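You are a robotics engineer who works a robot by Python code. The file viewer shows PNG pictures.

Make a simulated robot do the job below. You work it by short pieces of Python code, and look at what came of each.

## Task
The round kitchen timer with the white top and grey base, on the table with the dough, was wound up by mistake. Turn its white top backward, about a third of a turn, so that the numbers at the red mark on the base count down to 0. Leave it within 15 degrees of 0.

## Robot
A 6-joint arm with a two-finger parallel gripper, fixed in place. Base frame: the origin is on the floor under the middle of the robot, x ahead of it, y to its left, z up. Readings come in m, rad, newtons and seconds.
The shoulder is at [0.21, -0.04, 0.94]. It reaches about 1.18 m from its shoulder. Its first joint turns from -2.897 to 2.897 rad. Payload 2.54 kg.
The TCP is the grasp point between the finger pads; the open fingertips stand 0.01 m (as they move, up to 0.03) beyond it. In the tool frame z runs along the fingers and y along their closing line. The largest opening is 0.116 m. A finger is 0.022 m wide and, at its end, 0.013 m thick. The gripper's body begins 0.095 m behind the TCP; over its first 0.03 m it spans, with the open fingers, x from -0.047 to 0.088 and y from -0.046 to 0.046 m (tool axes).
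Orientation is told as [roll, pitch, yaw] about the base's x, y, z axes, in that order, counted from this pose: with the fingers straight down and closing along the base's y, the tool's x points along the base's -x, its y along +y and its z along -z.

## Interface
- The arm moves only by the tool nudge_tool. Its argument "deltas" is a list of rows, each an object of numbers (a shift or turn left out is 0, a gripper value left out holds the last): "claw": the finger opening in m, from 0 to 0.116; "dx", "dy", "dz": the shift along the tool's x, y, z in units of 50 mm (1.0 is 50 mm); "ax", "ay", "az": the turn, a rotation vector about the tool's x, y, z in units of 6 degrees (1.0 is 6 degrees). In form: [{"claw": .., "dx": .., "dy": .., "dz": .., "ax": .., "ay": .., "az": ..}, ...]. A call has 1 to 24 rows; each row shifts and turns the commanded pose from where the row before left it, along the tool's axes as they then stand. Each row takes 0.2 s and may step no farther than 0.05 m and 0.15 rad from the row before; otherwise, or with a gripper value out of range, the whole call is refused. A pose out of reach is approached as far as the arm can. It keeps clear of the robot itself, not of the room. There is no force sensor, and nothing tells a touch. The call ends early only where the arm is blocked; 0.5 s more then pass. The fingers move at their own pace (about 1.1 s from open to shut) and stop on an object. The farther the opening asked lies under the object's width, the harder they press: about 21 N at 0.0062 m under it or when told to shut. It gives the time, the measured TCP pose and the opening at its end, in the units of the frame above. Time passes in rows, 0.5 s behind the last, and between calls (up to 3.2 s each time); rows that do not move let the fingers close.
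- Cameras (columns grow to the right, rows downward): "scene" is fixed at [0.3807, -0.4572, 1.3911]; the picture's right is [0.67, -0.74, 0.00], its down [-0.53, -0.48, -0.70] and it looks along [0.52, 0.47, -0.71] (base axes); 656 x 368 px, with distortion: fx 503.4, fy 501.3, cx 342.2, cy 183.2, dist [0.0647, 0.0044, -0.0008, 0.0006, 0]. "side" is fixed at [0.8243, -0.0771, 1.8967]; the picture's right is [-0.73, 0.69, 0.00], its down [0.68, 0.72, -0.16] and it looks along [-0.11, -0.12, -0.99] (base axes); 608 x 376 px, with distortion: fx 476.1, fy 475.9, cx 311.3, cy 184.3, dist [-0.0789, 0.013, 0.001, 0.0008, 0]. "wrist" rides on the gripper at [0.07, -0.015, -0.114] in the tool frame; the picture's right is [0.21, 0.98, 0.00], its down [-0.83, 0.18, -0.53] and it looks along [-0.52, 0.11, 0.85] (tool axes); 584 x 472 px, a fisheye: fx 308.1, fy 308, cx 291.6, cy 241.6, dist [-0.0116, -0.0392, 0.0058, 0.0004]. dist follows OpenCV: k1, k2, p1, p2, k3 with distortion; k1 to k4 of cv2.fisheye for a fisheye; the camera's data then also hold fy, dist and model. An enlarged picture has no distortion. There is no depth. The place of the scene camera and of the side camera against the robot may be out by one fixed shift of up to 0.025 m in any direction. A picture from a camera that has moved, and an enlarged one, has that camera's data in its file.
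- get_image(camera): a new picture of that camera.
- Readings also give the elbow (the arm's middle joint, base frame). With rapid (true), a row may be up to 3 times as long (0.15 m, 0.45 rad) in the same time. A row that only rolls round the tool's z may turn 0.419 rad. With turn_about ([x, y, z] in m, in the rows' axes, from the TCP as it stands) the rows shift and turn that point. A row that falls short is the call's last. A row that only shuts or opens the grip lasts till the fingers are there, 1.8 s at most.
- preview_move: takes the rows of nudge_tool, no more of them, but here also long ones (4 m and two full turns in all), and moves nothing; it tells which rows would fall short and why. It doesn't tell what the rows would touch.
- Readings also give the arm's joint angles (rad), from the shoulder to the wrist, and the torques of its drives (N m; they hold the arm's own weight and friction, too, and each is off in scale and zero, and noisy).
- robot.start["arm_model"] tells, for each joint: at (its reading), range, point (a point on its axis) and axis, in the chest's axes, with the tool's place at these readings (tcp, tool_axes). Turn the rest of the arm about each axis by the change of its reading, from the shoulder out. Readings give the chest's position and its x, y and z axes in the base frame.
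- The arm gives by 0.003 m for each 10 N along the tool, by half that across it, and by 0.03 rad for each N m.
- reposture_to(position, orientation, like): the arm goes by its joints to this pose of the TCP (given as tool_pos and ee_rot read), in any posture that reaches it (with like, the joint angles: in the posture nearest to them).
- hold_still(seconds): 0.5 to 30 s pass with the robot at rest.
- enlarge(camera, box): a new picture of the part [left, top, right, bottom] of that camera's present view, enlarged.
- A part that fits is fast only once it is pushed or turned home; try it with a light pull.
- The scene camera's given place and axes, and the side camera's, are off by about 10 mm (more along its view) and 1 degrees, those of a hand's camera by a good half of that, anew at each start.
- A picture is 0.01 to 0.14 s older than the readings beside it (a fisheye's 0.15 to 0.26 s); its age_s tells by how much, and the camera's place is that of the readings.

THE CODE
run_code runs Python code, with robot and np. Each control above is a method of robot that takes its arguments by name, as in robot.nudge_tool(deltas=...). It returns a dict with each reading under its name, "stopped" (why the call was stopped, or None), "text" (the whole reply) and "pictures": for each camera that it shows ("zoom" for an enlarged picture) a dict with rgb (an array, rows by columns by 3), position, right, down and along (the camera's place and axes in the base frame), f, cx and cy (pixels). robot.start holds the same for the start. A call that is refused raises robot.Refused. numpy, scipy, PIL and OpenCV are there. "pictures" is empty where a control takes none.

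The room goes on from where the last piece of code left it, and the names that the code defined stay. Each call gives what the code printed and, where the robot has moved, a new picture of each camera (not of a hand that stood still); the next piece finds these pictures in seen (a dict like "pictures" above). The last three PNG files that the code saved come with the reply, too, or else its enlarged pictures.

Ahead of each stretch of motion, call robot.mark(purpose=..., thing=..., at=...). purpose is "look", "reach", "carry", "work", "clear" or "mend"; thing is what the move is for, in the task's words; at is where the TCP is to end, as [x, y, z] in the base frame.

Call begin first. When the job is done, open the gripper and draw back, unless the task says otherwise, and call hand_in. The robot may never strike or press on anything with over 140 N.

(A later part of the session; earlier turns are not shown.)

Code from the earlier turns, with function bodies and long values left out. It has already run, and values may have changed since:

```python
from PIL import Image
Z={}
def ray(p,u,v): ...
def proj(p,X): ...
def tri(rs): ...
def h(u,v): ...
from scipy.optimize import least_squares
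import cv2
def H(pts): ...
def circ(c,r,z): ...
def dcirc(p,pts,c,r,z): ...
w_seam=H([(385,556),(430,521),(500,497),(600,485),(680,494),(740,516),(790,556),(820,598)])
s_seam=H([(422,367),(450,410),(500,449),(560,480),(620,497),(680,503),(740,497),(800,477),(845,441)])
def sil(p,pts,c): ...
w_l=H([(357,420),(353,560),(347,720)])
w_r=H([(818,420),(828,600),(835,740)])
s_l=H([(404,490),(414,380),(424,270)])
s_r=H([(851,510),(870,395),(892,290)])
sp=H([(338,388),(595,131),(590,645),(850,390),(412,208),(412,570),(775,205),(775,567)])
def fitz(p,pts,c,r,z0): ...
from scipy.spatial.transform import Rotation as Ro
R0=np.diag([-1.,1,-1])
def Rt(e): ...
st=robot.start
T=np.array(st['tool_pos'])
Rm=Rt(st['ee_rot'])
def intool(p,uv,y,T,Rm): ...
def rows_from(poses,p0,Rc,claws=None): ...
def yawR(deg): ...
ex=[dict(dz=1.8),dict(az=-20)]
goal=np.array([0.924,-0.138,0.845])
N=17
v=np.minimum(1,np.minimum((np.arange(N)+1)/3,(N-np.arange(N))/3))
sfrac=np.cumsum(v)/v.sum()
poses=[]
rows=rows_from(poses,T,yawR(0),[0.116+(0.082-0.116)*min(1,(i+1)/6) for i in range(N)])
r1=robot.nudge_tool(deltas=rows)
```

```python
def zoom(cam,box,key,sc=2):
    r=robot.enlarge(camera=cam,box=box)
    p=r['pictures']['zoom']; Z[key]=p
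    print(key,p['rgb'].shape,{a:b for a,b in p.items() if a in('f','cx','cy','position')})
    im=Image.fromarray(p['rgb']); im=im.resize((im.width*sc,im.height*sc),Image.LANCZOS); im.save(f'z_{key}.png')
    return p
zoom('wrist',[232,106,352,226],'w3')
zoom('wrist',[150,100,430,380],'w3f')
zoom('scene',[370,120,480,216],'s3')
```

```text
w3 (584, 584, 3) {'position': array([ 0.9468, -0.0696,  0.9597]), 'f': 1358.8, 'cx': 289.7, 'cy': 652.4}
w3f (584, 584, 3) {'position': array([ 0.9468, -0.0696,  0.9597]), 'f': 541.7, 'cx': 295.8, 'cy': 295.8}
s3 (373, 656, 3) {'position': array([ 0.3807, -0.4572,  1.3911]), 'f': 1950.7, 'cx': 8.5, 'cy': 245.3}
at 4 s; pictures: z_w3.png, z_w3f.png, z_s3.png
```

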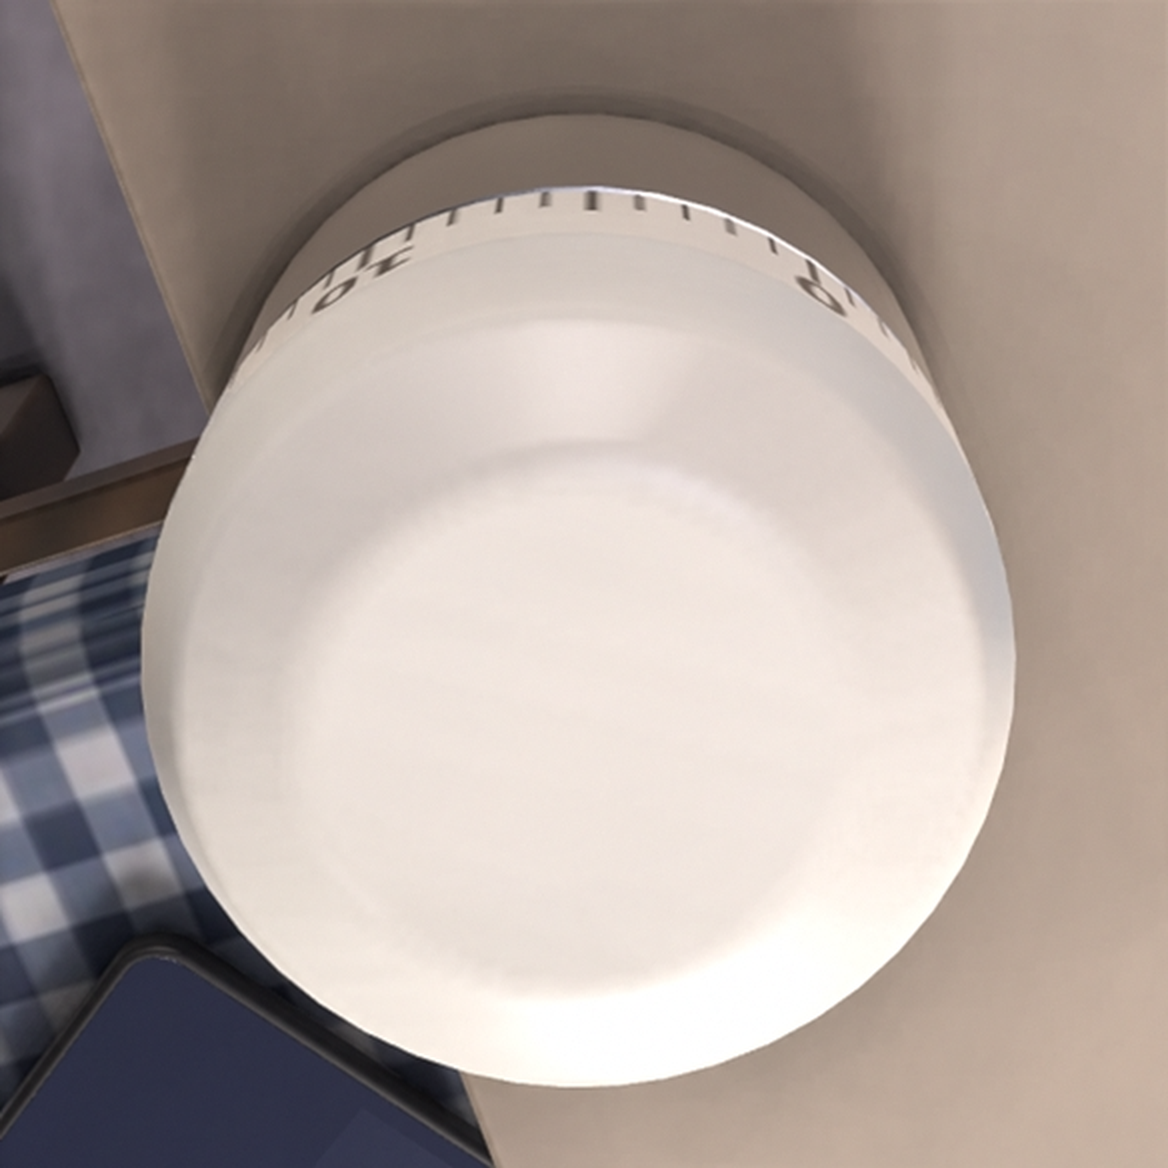

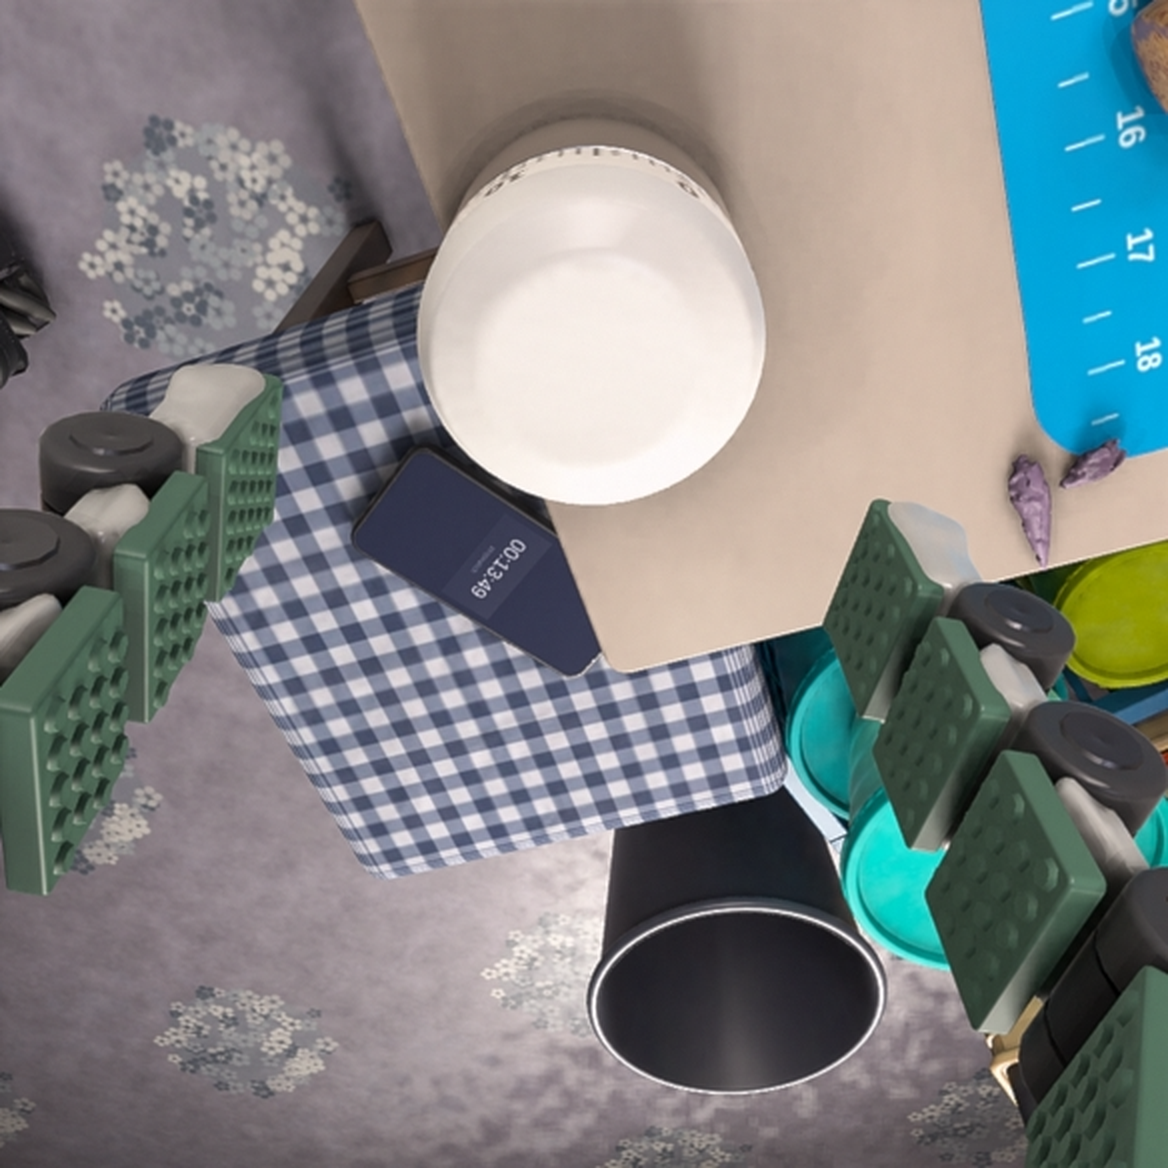

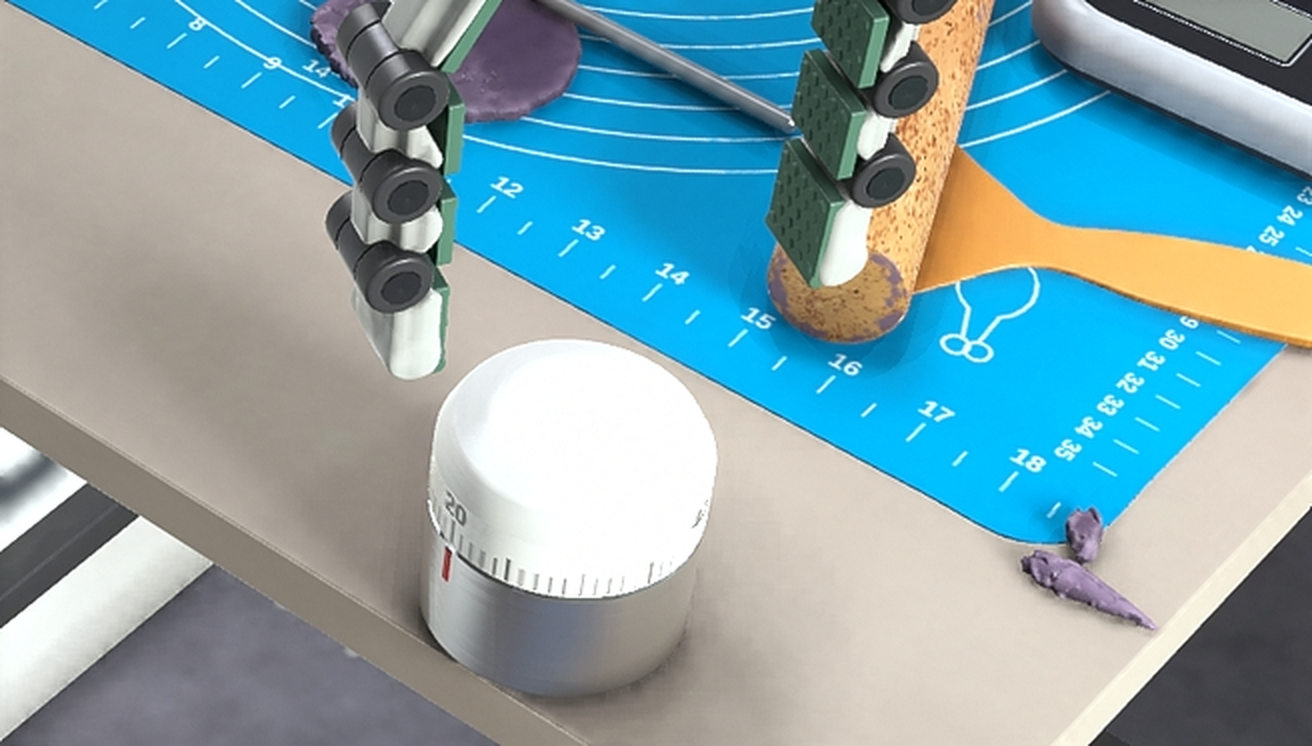

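```python
T1=np.array(r1['tool_pos']);R1=Rt(r1['ee_rot'])
T0=np.array(st['tool_pos']);Rm0=Rt(st['ee_rot'])
def adj(p,e,frame=None):
    q=dict(p); 
    dp=e[:3] if frame is None else frame@e[:3]
    rv=e[3:] if frame is None else frame@e[3:]
    M=Ro.from_rotvec(rv).as_matrix()
    q['position']=p['position']+dp
    for k in('right','down','along'): q[k]=M@p[k]
    return q
def dcs(p,pts,c,r,z):
    out=[]
    for q in pts:
        o,d=ray(p,*q); t=(z-o[2])/d[2]; X=o+d*t
        rad=X[:2]-c; n=np.linalg.norm(rad)
        Y=np.r_[c+rad/n*r,z]; tg=np.r_[-rad[1]/n,rad[0]/n,0]
        a,b=proj(p,np.array([Y,Y+tg*1e-4])); tt=(b-a)/np.linalg.norm(b-a)
        out.append(tt[0]*(q[1]-a[1])-tt[1]*(q[0]-a[0]))
    return np.array(out)
w3_seam=H([(300,296),(360,250),(450,208),(545,189),(640,191),(730,217),(815,262),(880,322)])
w3_band=H([(143,640),(148,720),(1015,660),(1008,590),(980,515),(170,505),(520,233),(620,233)])
w3_ch=H([(580,1086),(700,1070),(440,1062),(850,993),(300,980)])
w3_bot=H([(590,113),(450,141),(720,141),(330,220),(840,225)])
padR=H([(876,500),(823,622),(926,595),(866,715)]); padL=H([(281,379),(275,515),(222,453),(218,598)])
sR=H([(766,220),(815,287),(787,141),(830,203)]); sL=H([(447,368),(449,288)])
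pad0=H([(161,150),(87,293),(245,262),(152,415)])
# tie points: tick ends / table features
def res(x,verbose=False):
    c=x[:2];zs=x[2];R=x[3];hb=x[4];ew=x[5:11];es=x[11:17];ed=x[17:23];zt=x[23];pl=x[24];zt0=x[25];pw=x[26];hc=x[27];rc=x[28];hbot=x[29];azr=x[30];zr=x[31]
    W0=adj(Z['wrist2'],ew,Rm0);W0f=adj(Z['wristf'],ew,Rm0);W3=adj(Z['w3'],ew,R1);W3f=adj(Z['w3f'],ew,R1)
    S2=adj(Z['scene2'],es);S3=adj(Z['s3'],es);D=adj(Z['side2'],ed)
    o={}
    o['w0seam']=dcs(W0,w_seam,c,R,zs)/1.2
    o['w0sil']=np.r_[abs(sil(W0,w_l,c))-R,abs(sil(W0,w_r,c))-R]*3500
    o['w0bot']=dcs(W0,H([(380,352),(460,298),(600,266),(720,290),(790,340)]),c,R,zs-hbot)/2
    o['sseam']=dcs(S2,s_seam,c,R,zs)/1.5
    o['ssil']=np.r_[abs(sil(S2,s_l,c))-R,abs(sil(S2,s_r,c))-R]*3500
    o['side']=dcs(D,sp,c,R,zs+hb)/1.2
    o['w3seam']=dcs(W3,w3_seam,c,R,zs)/1.5
    o['w3band']=dcs(W3,w3_band,c,R,zs+hb)/1.5
    o['w3ch']=dcs(W3,w3_ch,c,rc,zs+hc)/1.5
    o['w0ch']=dcs(W0,H([(590,925),(420,880),(760,880),(600,663)]),c,rc,zs+hc)/2
    o['w3bot']=dcs(W3,w3_bot,c,R,zs-hbot)/3
    def pad(y,z,Tt,Rr): return (Rr@np.array([[pw,y,z],[-pw,y,z],[pw,y,z-pl],[-pw,y,z-pl]]).T).T+Tt
    g=0.0821/2
    o['padR']=(proj(W3f,pad(g,zt,T1,R1))-padR).ravel()/1.5
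    o['padL']=(proj(W3f,pad(-g,zt,T1,R1))-padL).ravel()/1.5
    o['pad0']=(proj(W0f,pad(.058,zt0,T0,Rm0))-pad0).ravel()/1.5
    o['sR']=(proj(S3,pad(g,zt,T1,R1))-sR).ravel()/2
    o['sL']=(proj(S3,pad(-g,zt,T1,R1)[[1,3]])-sL).ravel()/2
    Xr=np.r_[c+R*np.array([np.cos(azr),np.sin(azr)]),zs-zr]
    o['red']=np.r_[proj(S2,Xr)[0]-h(448,447),proj(W0,Xr)[0]-h(722,463),proj(D,Xr)[0]-h(838,287)]/2
    o['pw']=np.r_[ew[:3]/.004,ew[3:]/.007];o['ps']=np.r_[es[:3]/.012,es[3:]/.012];o['pd']=np.r_[ed[:3]/.012,ed[3:]/.012]
    o['pri']=np.r_[(zt0-.01)/.003,(pw-.011)/.001]
    if verbose:
        for k,vv in o.items(): print(k,vv.round(1))
    return np.concatenate(list(o.values()))
x0=np.r_[.924,-.138,.757,.031,.015,np.zeros(18),.022,.024,.01,.011,.0227,.028,.032,np.radians(160),.005]
o=least_squares(res,x0,x_scale=.001,loss='soft_l1')
x=o.x;res(x,True)
sig=np.sqrt(np.diag(np.linalg.inv(o.jac.T@o.jac)))
for n,i in dict(cx=0,cy=1,zs=2,R=3,hb=4,zt=23,pl=24,zt0=25,pw=26,hc=27,rc=28,hbot=29,azr=30,zr=31).items(): print(n,round(x[i],4),round(sig[i],4))
print(x[5:23].round(4))
```

```text
w0seam [-0.7  0.2 -0.6  0.3  1.1  0.9 -1.2 -1. ]
w0sil [ 1.4  0.2 -0.5  0.2  0.3  0.1]
w0bot [-0.1 -1.5  0.3  0.8  0.6]
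sseam [ 2.   0.9 -1.  -1.1 -0.8 -0.2  0.3  1.   0.5]
ssil [-1.7 -0.5  0.8 -0.2 -1.4 -0.5]
side [ 0.7 -0.4 -0.3  1.3  0.7 -0.4 -0.   0.6]
w3seam [ 0.   0.1  0.   0.   0.4 -0.2 -0.  -0.9]
w3band [ 0.   0.3  1.2  0.5 -2.2 -0.2  0.6  0.3]
w3ch [-0.2  0.4 -0.5  1.6 -0.6]
w0ch [-0.   0.1 -0.2 -0.1]
w3bot [-0.4 -0.6 -0.6 -0.3 -0.9]
padR [-0.4  0.8  0.9  0.1 -4.  -1.8 -3.6  1.4]
padL [ 0.2 -0.  -1.  -0.1  3.   0.1  2.1  1.6]
pad0 [ 1.9 -2.6  2.4 -2.7 -0.9  0.4  0.3  0.5]
sR [-0.4  0.6 -2.  -0.4 -1.7  0.2 -1.5  0.4]
sL [-0.3 -0.6  1.6 -0.9]
red [ 0.5 -0.1  0.3 -0.1  1.  -0.4]
pw [-0.   1.3  0.4  1.4 -0.9 -0.2]
ps [ 1.1  0.7 -0.7 -0.6  0.2  0.2]
pd [ 0.5 -0.1 -2.2  0.2 -0.   0.1]
pri [-0.9 -0.6]
cx 0.9282 0.0003
cy -0.1352 0.0003
zs 0.7562 0.0033
R 0.0308 0.0001
hb 0.015 0.0008
zt 0.022 0.0032
pl 0.0227 0.0006
zt0 0.0074 0.0032
pw 0.0104 0.0002
hc 0.0222 0.0004
rc 0.0282 0.0003
hbot 0.0323 0.0005
azr 2.7826 0.0146
zr 0.0069 0.0006
[-0.      0.0053  0.0017  0.0099 -0.006  -0.0014  0.0137  0.0082 -0.0085
 -0.0075  0.002   0.0029  0.0064 -0.0014 -0.0269  0.0028 -0.0002  0.0008]
at 4 s; pictures: none, as the robot has not moved
```

```python
C=np.linalg.inv(o.jac.T@o.jac); print('sig zs+zt',np.sqrt(C[2,2]+C[23,23]+2*C[2,23]))
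xfit=x.copy()
grip=np.array([x[0],x[1],x[2]+0.003+x[23]+0.0045]); print(grip)
d=grip-T1
fz=[0.15,0.42,0.69,0.89,1.0]; fxy=[0.35,0.75,1,1,1]
poses=[(T1+np.r_[d[:2]*a,d[2]*b],yawR(-120)) for a,b in zip(fxy,fz)]
rows=rows_from(poses,T1,yawR(-120))
robot.mark(purpose='reach',thing='white top of the kitchen timer',at=grip.tolist())
r2=robot.nudge_tool(deltas=rows); print(r2['text'])
zoom('wrist',[170,110,410,350],'w4')
zoom('scene',[375,145,455,216],'s4')
```

```text
sig zs+zt 0.0007555458865073957
[ 0.92823551 -0.13518262  0.78572216]
clock: 5.9
tool_pos: [0.9268, -0.1332, 0.786]
ee_rot: [-0.005, 0.0, -2.095]
finger_gap: 0.0821
joint angles: [0.129, 0.752, 0.0, 2.201, 0.0, 1.574, 1.965]
joint torques: [-0.01, -35.39, 0.41, -14.17, 0.02, 0.02, -0.01]
elbow: [0.5101, -0.0803, 1.2629]
joints allow a turn about the tool's z of: [1.047, -4.887]
chest position: [0.2115, -0.0004, 0.9391]
chest axes: [[1.0, 0.0, -0.001], [0.0, 1.0, 0.0005], [0.001, -0.0005, 1.0]]
w4 (584, 584, 3) {'position': array([ 0.9483, -0.0652,  0.9012]), 'f': 657.5, 'cx': 296.2, 'cy': 323.6}
s4 (373, 656, 3) {'position': array([ 0.3807, -0.4572,  1.3911]), 'f': 2633.9, 'cx': -51.8, 'cy': 200.6}
at 6 s; pictures: scene, wrist, side, z_w4.png, z_s4.png
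```

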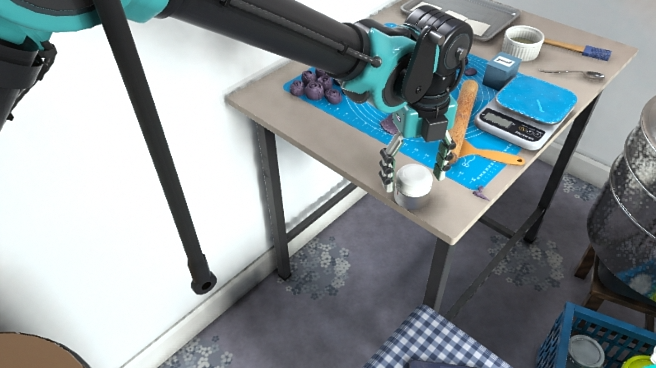

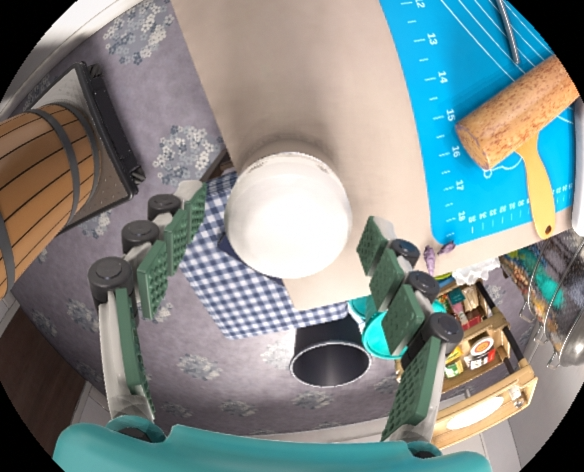

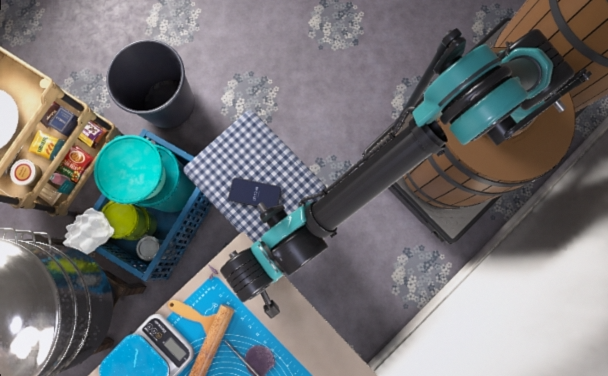

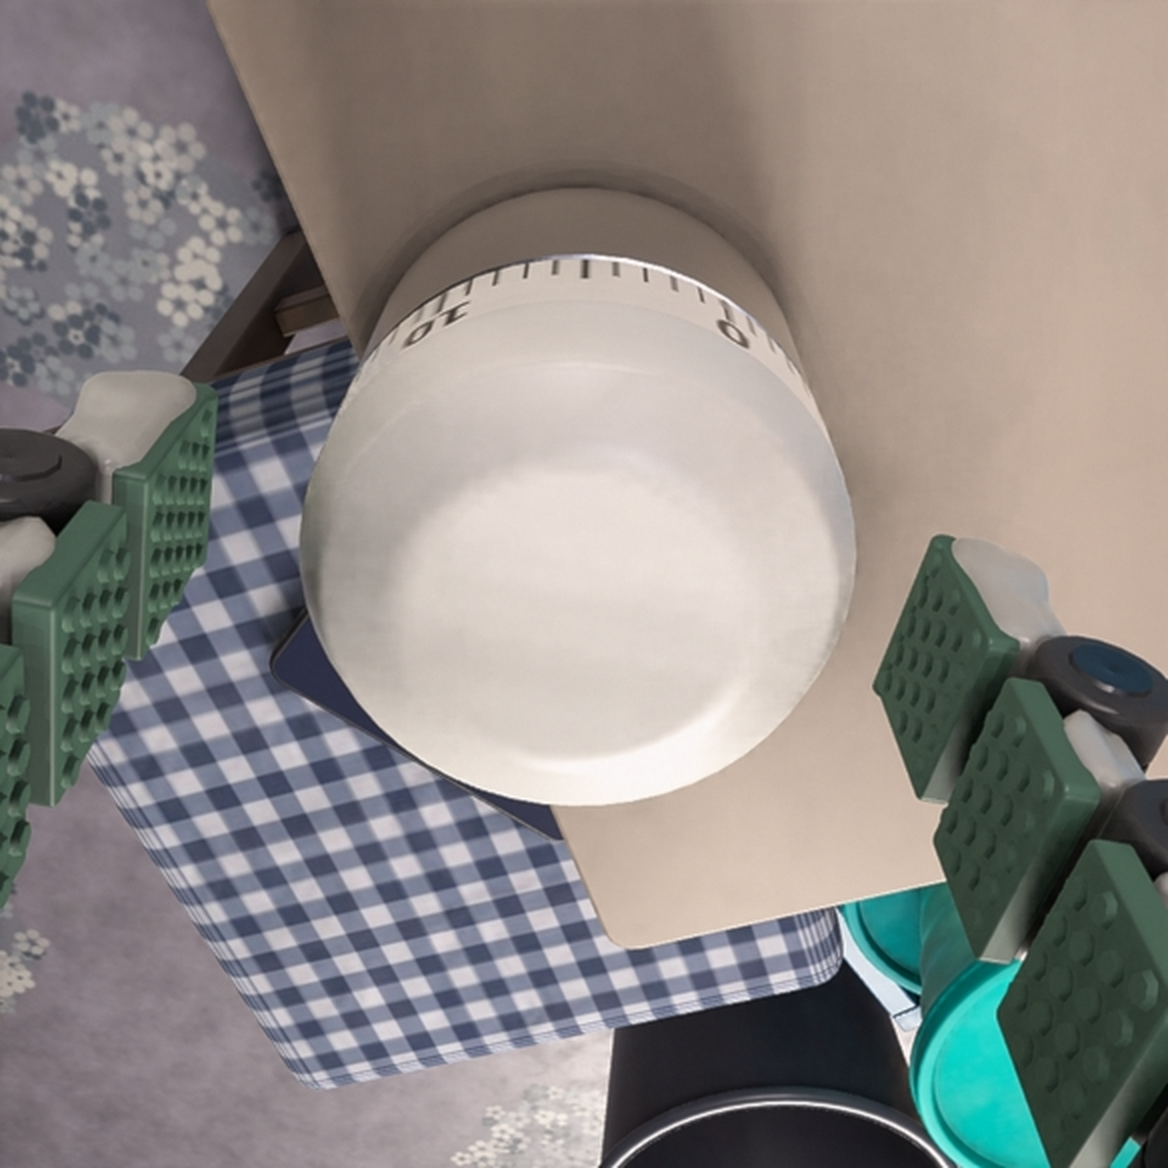

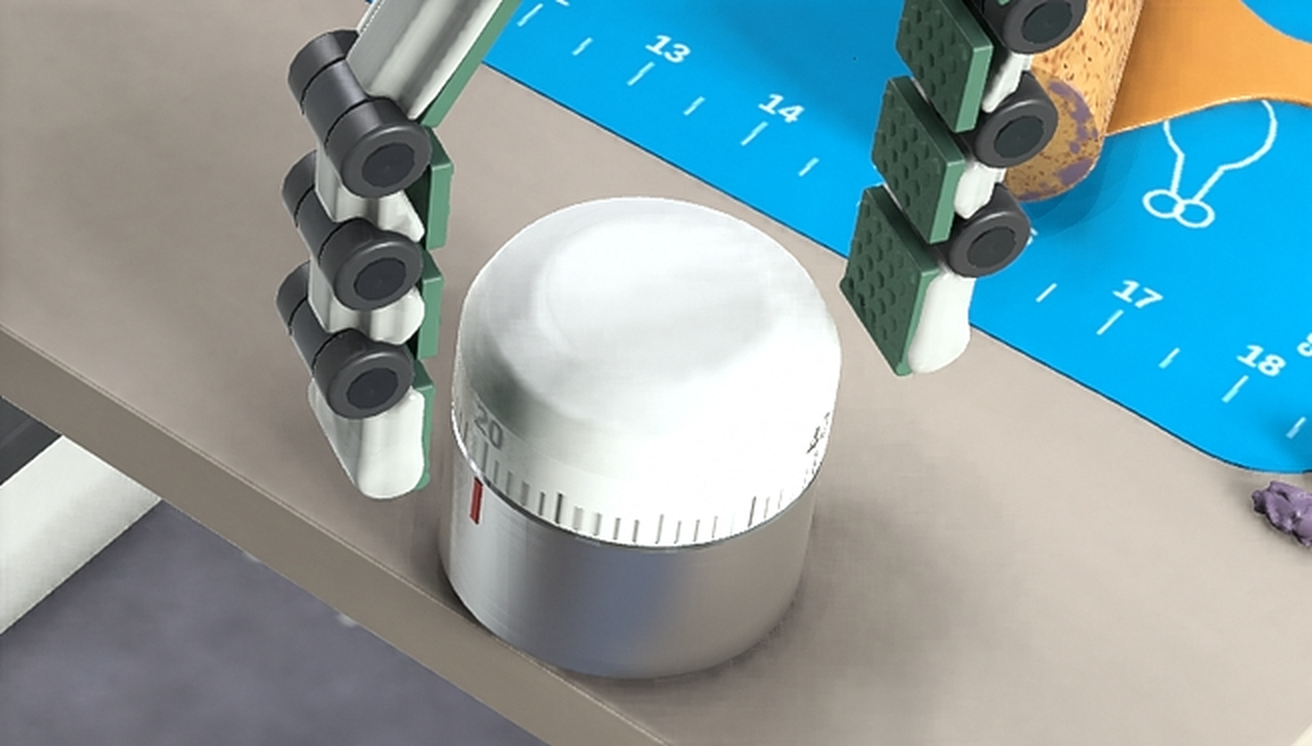

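```python
T2=np.array(r2['tool_pos']);R2=Rt(r2['ee_rot'])
x=xfit
W4=adj(Z['w4'],x[5:11],R2); S4=adj(Z['s4'],x[11:17])
seam4=H([(400,320),(450,285),(526,260),(585,254),(650,261),(728,294),(770,332)])
band4=H([(301,545),(855,555),(843,480),(320,450),(585,301)])
ch4=H([(580,805),(680,789),(480,785),(390,730),(770,730)])
bot4=H([(588,187),(480,211),(700,217)])
pR4=H([(936,535),(874,687),(997,650),(922,796)]);pL4=H([(216,389),(207,556),(141,478),(137,659)])
sR4=H([(841,289),(900,374),(864,188),(920,268)]);sL4=H([(428,481),(431,388)])
def pad(y,Tt,Rr,z=x[23],pw=x[26],pl=x[24]): return (Rr@np.array([[pw,y,z],[-pw,y,z],[pw,y,z-pl],[-pw,y,z-pl]]).T).T+Tt
f=lambda v: np.r_[dcs(W4,seam4,v[:2],x[3],v[2]),dcs(W4,band4,v[:2],x[3],v[2]+x[4]),dcs(W4,ch4,v[:2],x[28],v[2]+x[27]),dcs(W4,bot4,v[:2],x[3],v[2]-x[29])/2]
a=least_squares(f,x[:3],x_scale=.001);print('timer in wrist',a.x,a.fun.round(1))
g=.0821/2
f=lambda v: np.r_[(proj(W4,pad(g,v,R2))-pR4).ravel(),(proj(W4,pad(-g,v,R2))-pL4).ravel()]
b=least_squares(f,T2,x_scale=.001);print('tcp in wrist',b.x,b.fun.round(1))
print('timer - tcp',a.x-b.x,'tool',R2.T@(a.x-b.x))
f=lambda v: np.r_[(proj(S4,pad(g,v,R2))-sR4).ravel(),(proj(S4,pad(-g,v,R2)[[1,3]])-sL4).ravel(),(v[2]-.786)*2000]
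c=least_squares(f,T2,x_scale=.001);print('tcp in scene',c.x,c.fun.round(1), x[:3]-c.x)
```

```text
timer in wrist [ 0.92762968 -0.13543521  0.75516876] [ 0.4  0.3 -0.5  0.1  1.2  1.6  0.   0.8  0.5 -0.8  0.3 -1.9  0.7  1.1
 -0.6 -1.3 -1.  -1.  -0.5 -0.6]
tcp in wrist [ 0.92690185 -0.13413644  0.78888654] [ 2.7  1.3  3.3 -0.9 -3.4 -2.3 -2.4  4.3 -2.3 -1.7 -3.5 -1.6  3.7 -0.3
  1.8  1.1]
timer - tcp [ 0.00072783 -0.00129877 -0.03371778] tool [-0.00076008  0.00144874  0.03371096]
tcp in scene [ 0.92610149 -0.13565779  0.78676572] [ 0.  -0.2 -2.7 -0.5 -2.   1.  -2.5  3.2  1.3  0.   5.7 -2.8  1.5] [ 0.00213402  0.00047517 -0.03058508]
at 6 s; pictures: none, as the robot has not moved
```

```python
robot.mark(purpose='reach',thing='white top of the kitchen timer',at=[0.928,-0.135,0.785])
rows=[dict(claw=0.072,dx=-0.0006/0.05,dy=0.0014/0.05,dz=0.001/0.05),dict(claw=0.064),dict(claw=0.054),dict()]
r3=robot.nudge_tool(deltas=rows); print(r3['text'])
zoom('wrist',[170,110,410,350],'w5')
zoom('scene',[375,145,455,216],'s5')
```

```text
clock: 7.4
tool_pos: [0.9274, -0.1339, 0.7858]
ee_rot: [0.002, 0.002, -2.095]
finger_gap: 0.0621
joint angles: [0.131, 0.752, 0.0, 2.203, 0.002, 1.569, 1.963]
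joint torques: [-0.97, -34.32, 0.46, -13.85, 0.1, 0.05, 0.04]
elbow: [0.5127, -0.0819, 1.264]
joints allow a turn about the tool's z of: [1.047, -4.887]
chest position: [0.2114, -0.0004, 0.9391]
chest axes: [[1.0, 0.0001, -0.001], [-0.0001, 1.0, 0.0005], [0.001, -0.0005, 1.0]]
w5 (584, 584, 3) {'position': array([ 0.9492, -0.066 ,  0.8996]), 'f': 657.5, 'cx': 296.2, 'cy': 323.6}
s5 (373, 656, 3) {'position': array([ 0.3807, -0.4572,  1.3911]), 'f': 2633.9, 'cx': -51.8, 'cy': 200.6}
at 7 s; pictures: scene, wrist, side, z_w5.png, z_s5.png
```

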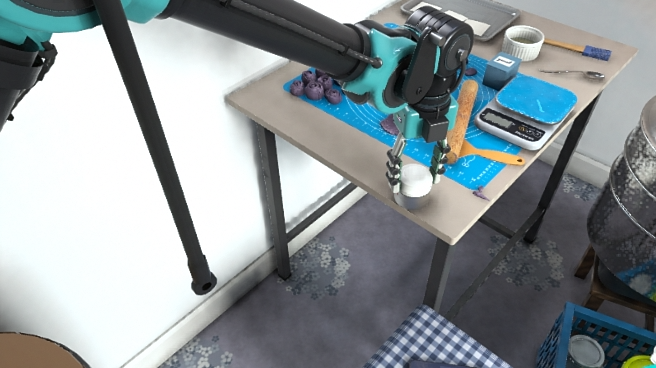

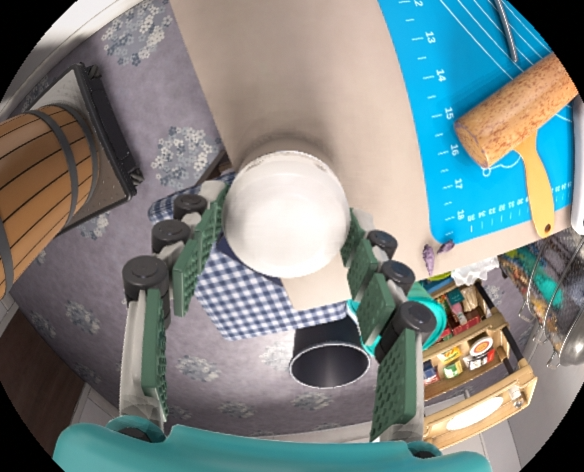

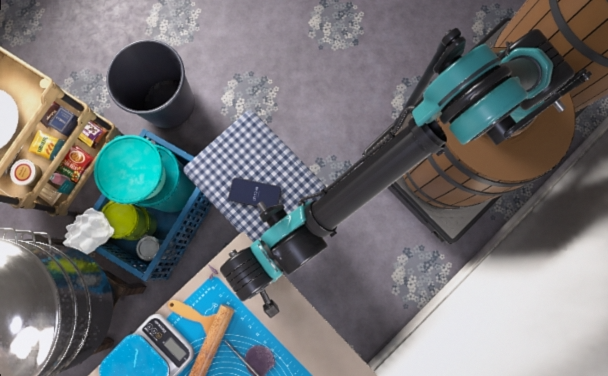

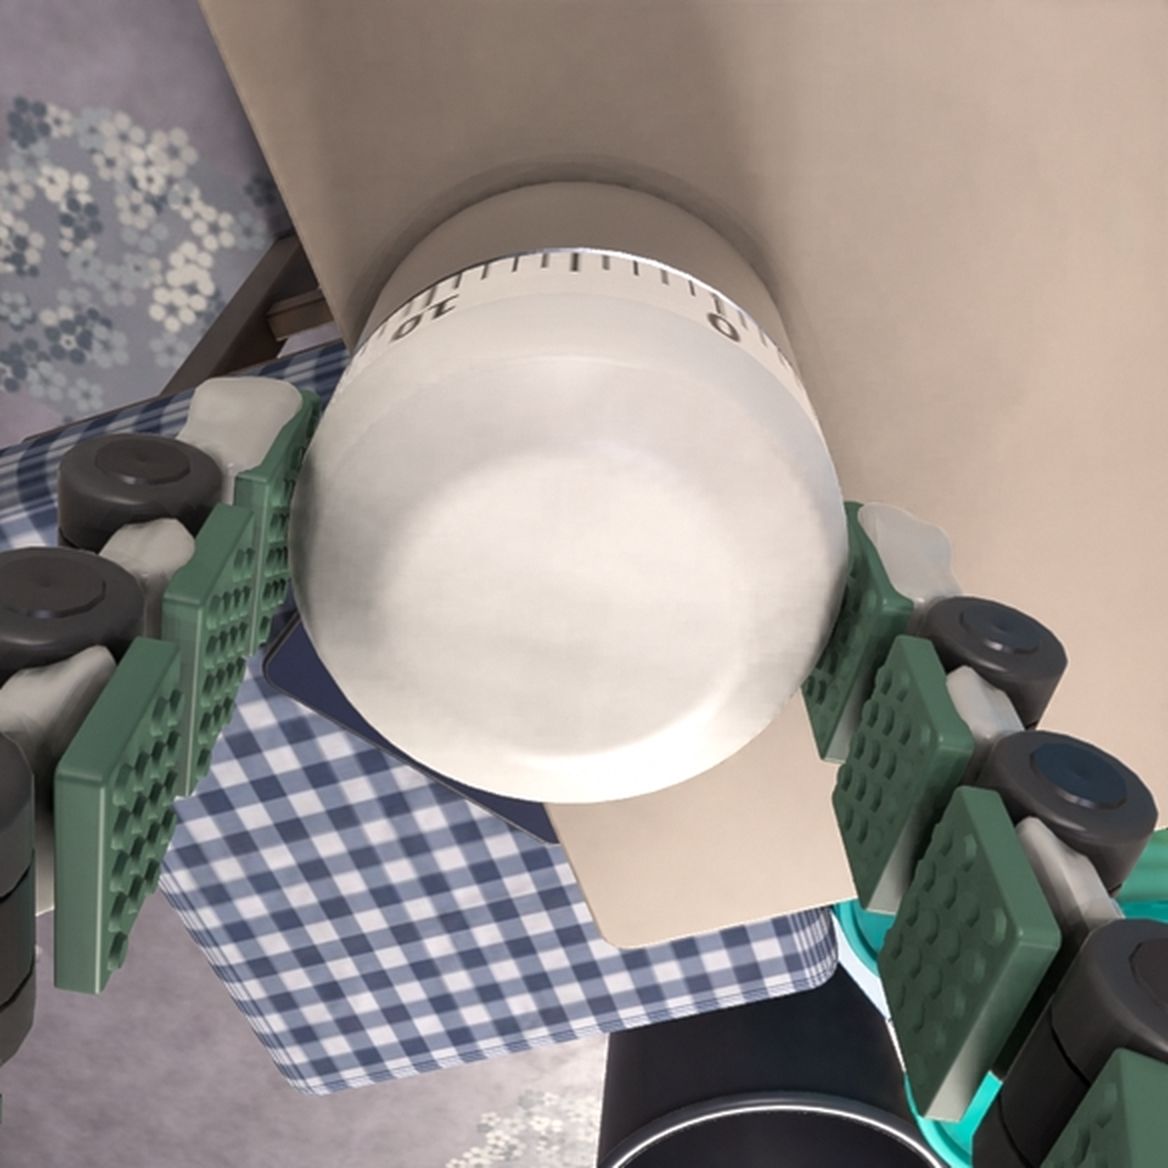

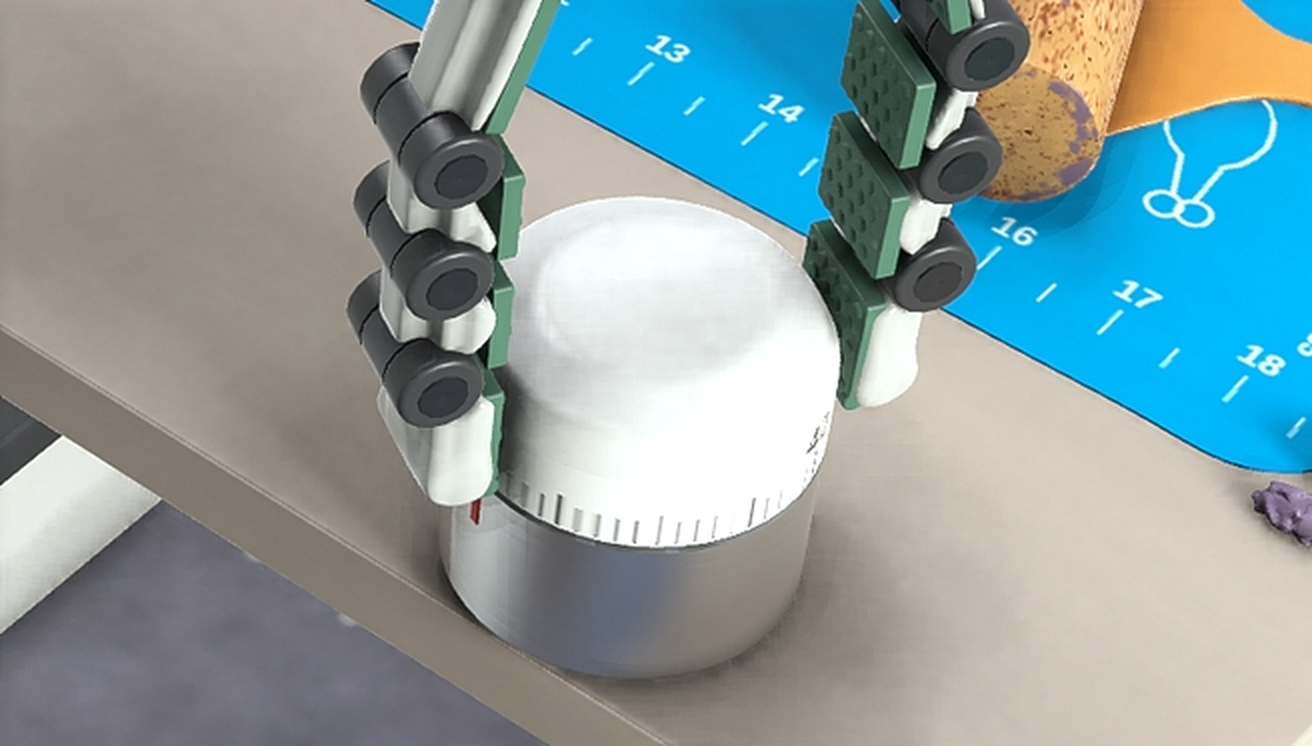

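```python
robot.mark(purpose='work',thing='white top of the kitchen timer',at=[0.928,-0.135,0.785])
r4=robot.nudge_tool(deltas=[dict(az=-1.0),dict(az=-1.5),dict(az=-1.0)]); print(r4['text'])
zoom('wrist',[170,110,410,350],'w6')
zoom('scene',[375,145,455,216],'s6')
```

```text
clock: 8.5
tool_pos: [0.9285, -0.1345, 0.7855]
ee_rot: [-0.005, -0.001, -1.725]
finger_gap: 0.0621
joint angles: [0.129, 0.756, 0.0, 2.199, -0.002, 1.574, 1.595]
joint torques: [-0.25, -36.1, 0.5, -13.3, 0.0, 0.01, 0.0]
elbow: [0.5112, -0.0806, 1.263]
joints allow a turn about the tool's z of: [1.396, -4.538]
chest position: [0.2115, -0.0004, 0.9391]
chest axes: [[1.0, 0.0, -0.0011], [0.0, 1.0, 0.0005], [0.0011, -0.0005, 1.0]]
w6 (584, 584, 3) {'position': array([ 0.924 , -0.0635,  0.9008]), 'f': 657.5, 'cx': 296.2, 'cy': 323.6}
s6 (373, 656, 3) {'position': array([ 0.3807, -0.4572,  1.3911]), 'f': 2633.9, 'cx': -51.8, 'cy': 200.6}
at 8 s; pictures: scene, wrist, side, z_w6.png, z_s6.png
```

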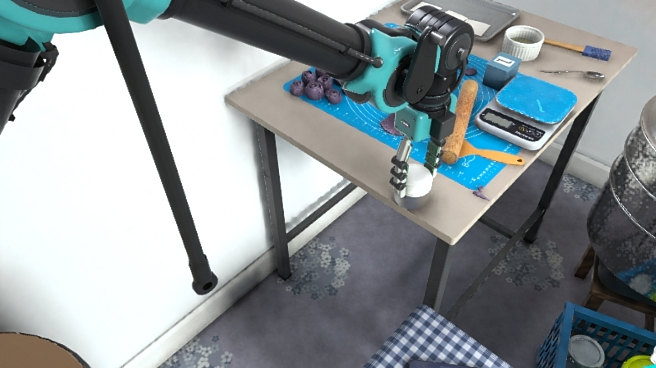

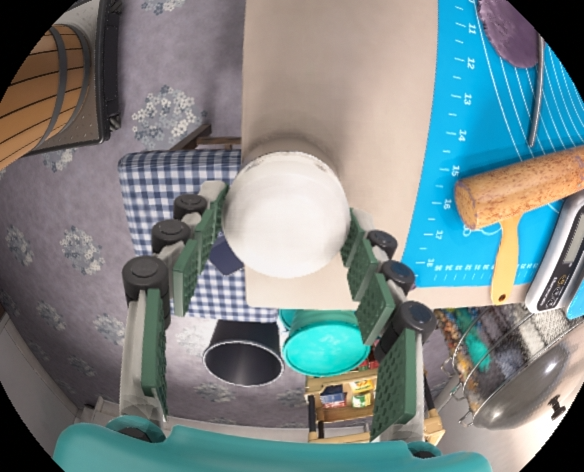

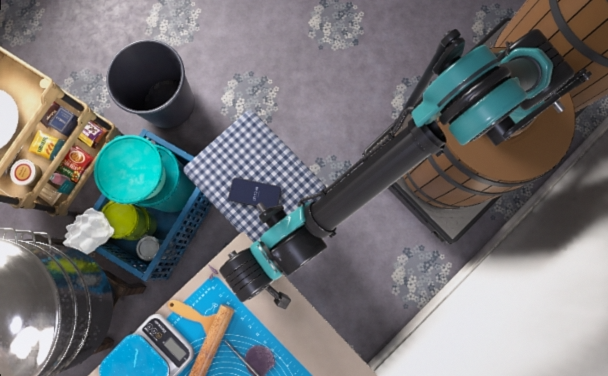

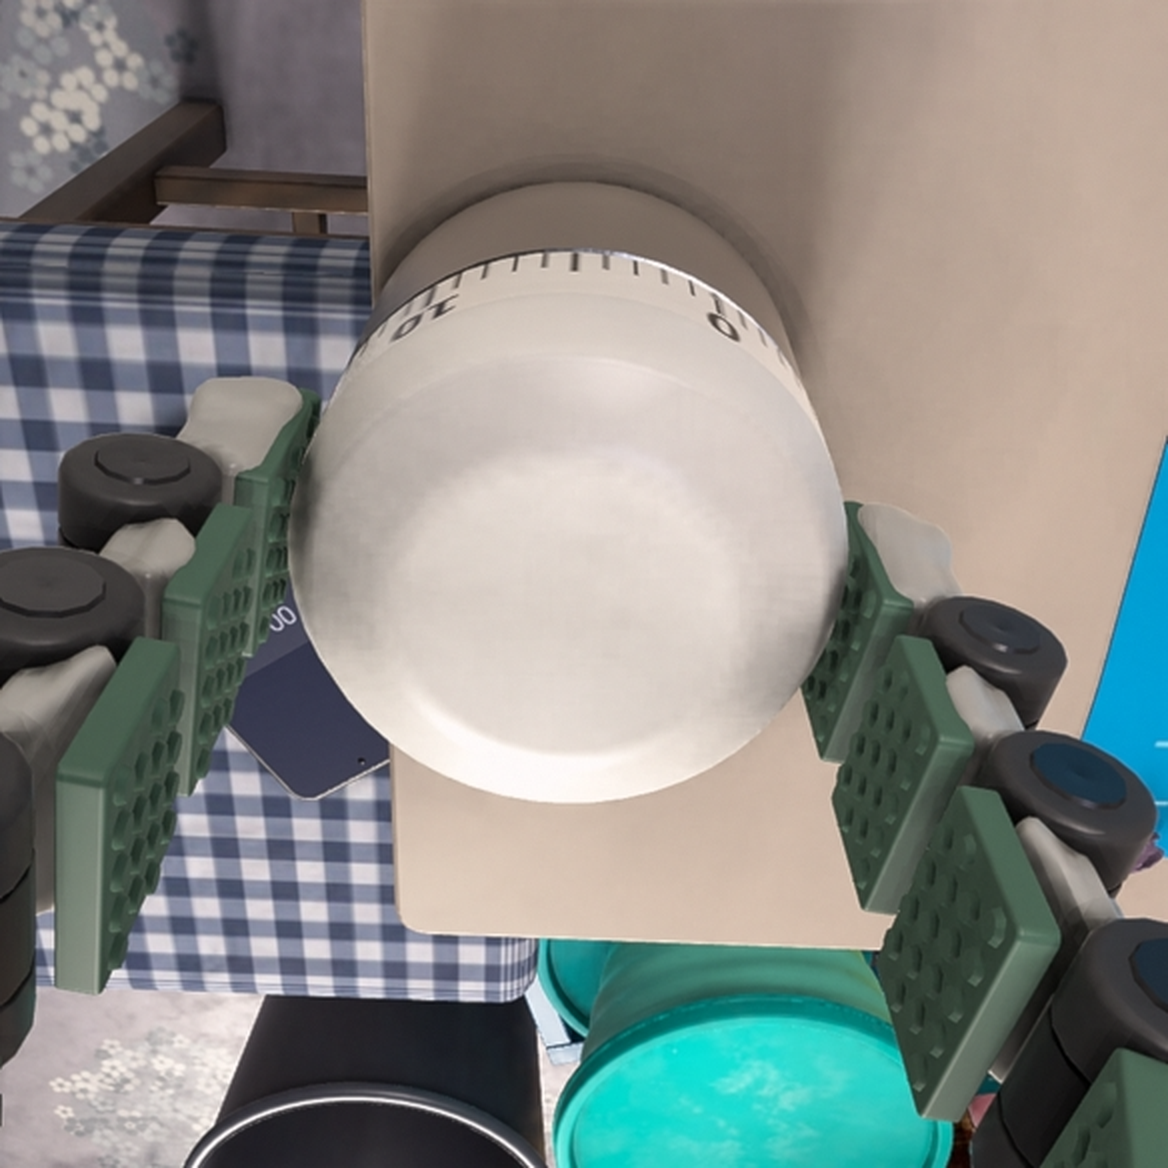

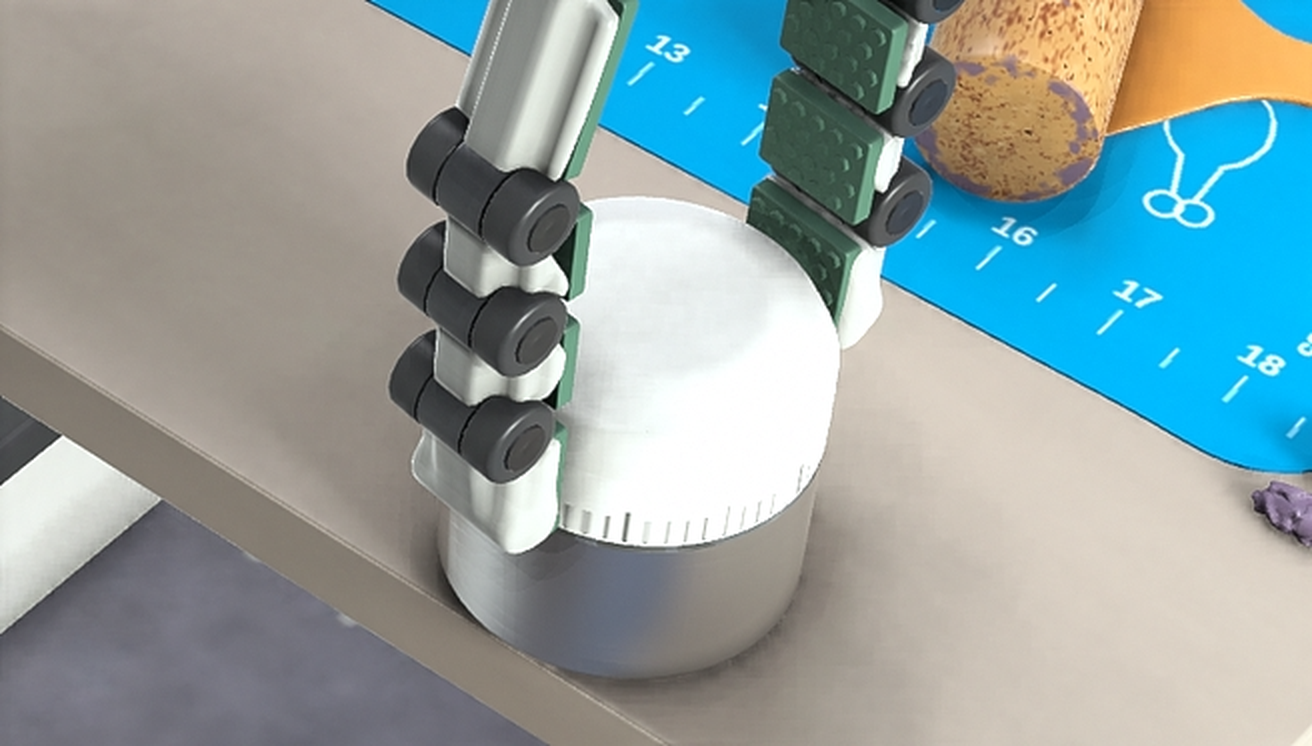

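```python
S6=adj(Z['s6'],x[11:17])
im=np.array(Image.fromarray(Z['s6']['rgb']).resize((1312,746),Image.LANCZOS))
for da,col in [(0,(255,0,0)),(7,(255,128,0)),(14,(255,255,0)),(21,(0,255,0))]:
    az=x[30]+np.radians(da)
    P=np.array([np.r_[x[:2]+x[3]*np.array([np.cos(az),np.sin(az)]),x[2]-dz] for dz in(0.002,0.0115)])
    q=(proj(S6,P)+.5)*2-.5; print(da,q.round())
    for qq in q: cv2.circle(im,(int(qq[0]),int(qq[1])),2,col,-1)
Image.fromarray(im[400:700,380:700]).resize((960,900),Image.LANCZOS).save('ov.png')
zoom('wrist',[215,150,275,210],'w6b')
```

```text
0 [[480. 481.]
 [475. 520.]]
7 [[494. 495.]
 [489. 535.]]
14 [[509. 509.]
 [504. 548.]]
21 [[527. 521.]
 [522. 560.]]
w6b (584, 584, 3) {'position': array([ 0.924 , -0.0635,  0.9008]), 'f': 2178.6, 'cx': 636.9, 'cy': 746.4}
at 8 s; pictures: ov.png, z_w6b.png
```

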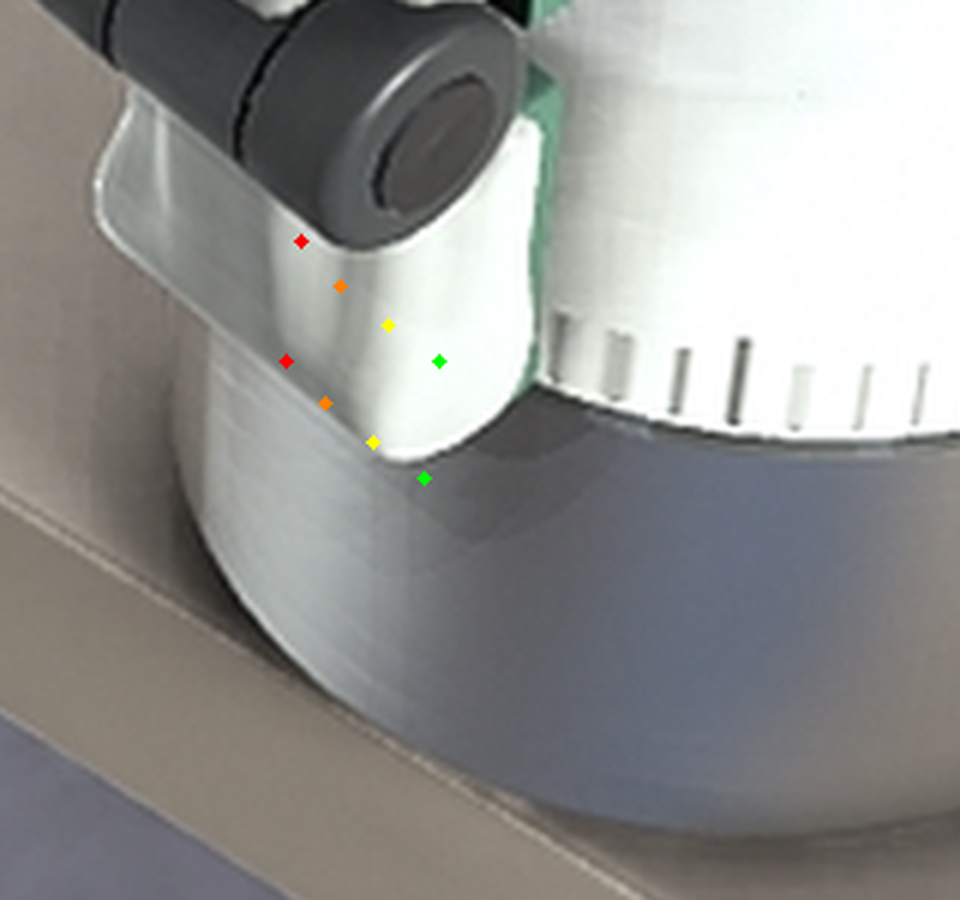

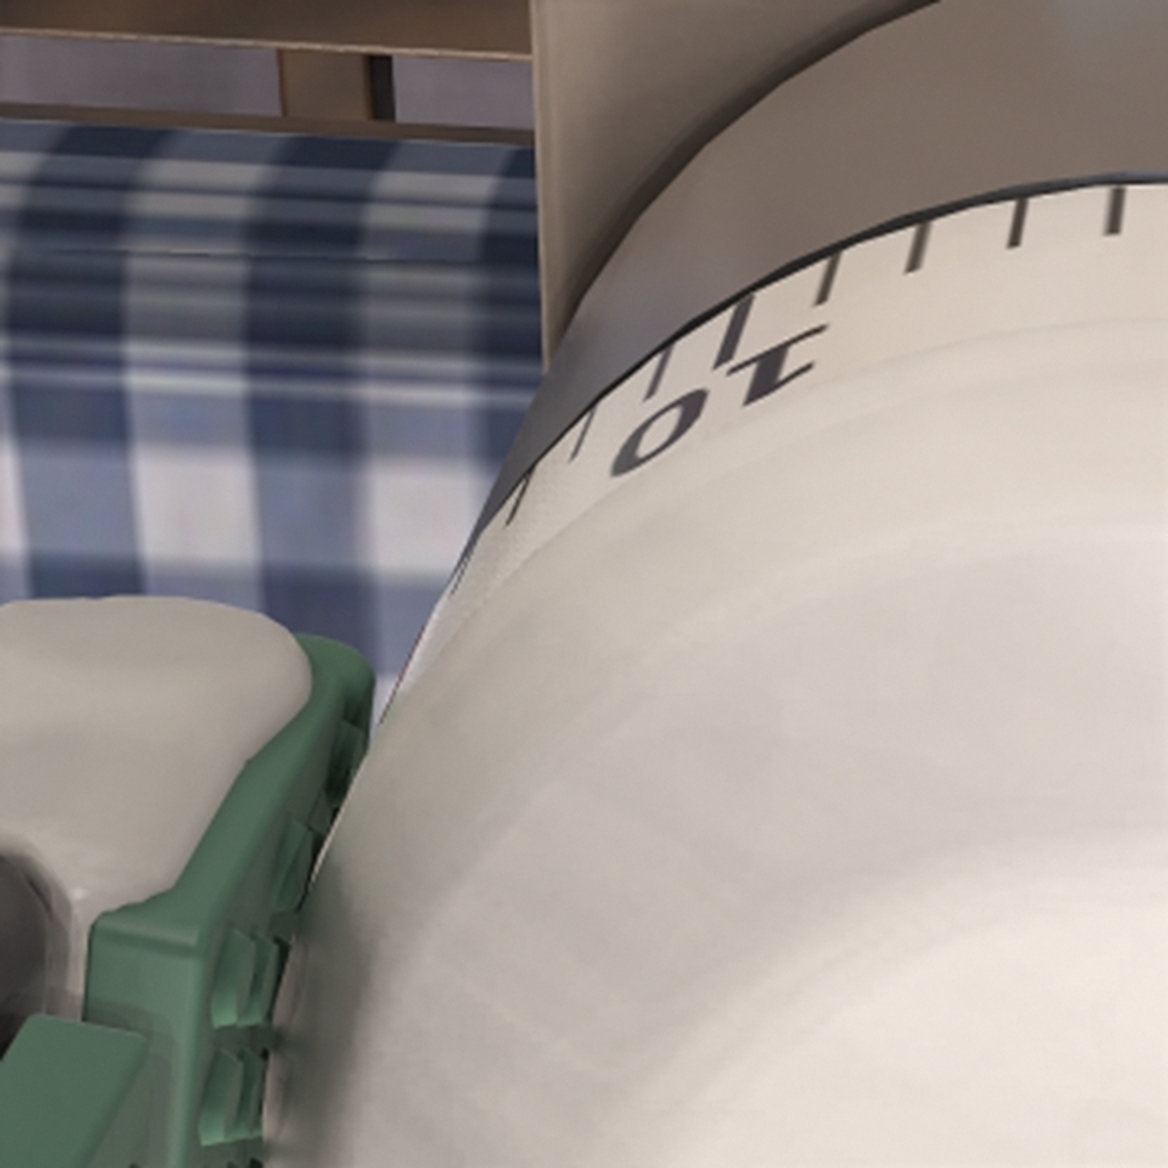

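```python
robot.mark(purpose='work',thing='white top of the kitchen timer',at=[0.928,-0.135,0.785])
steps=[6,10,12,12,12,12,12,10,7,4]; print(sum(steps))
r5=robot.nudge_tool(deltas=[dict(az=-a/6) for a in steps]); print(r5['text'])
zoom('wrist',[220,135,350,265],'w7')
zoom('scene',[375,145,455,216],'s7')
```

```text
97
clock: 11.0
tool_pos: [0.9286, -0.1341, 0.7856]
ee_rot: [-0.003, 0.005, -0.032]
finger_gap: 0.0621
joint angles: [0.129, 0.756, 0.0, 2.199, -0.003, 1.574, -0.098]
joint torques: [-0.25, -35.13, 0.44, -14.5, -0.06, 0.05, 0.0]
elbow: [0.5128, -0.0784, 1.2623]
joints allow a turn about the tool's z of: [2.967, -2.793]
chest position: [0.2115, -0.0004, 0.9391]
chest axes: [[1.0, 0.0, -0.0011], [0.0, 1.0, 0.0005], [0.0011, -0.0005, 1.0]]
w7 (584, 584, 3) {'position': array([ 0.8594, -0.1485,  0.8999]), 'f': 1303.2, 'cx': 322.3, 'cy': 481.6}
s7 (373, 656, 3) {'position': array([ 0.3807, -0.4572,  1.3911]), 'f': 2633.9, 'cx': -51.8, 'cy': 200.6}
at 11 s; pictures: scene, wrist, side, z_w7.png, z_s7.png
```

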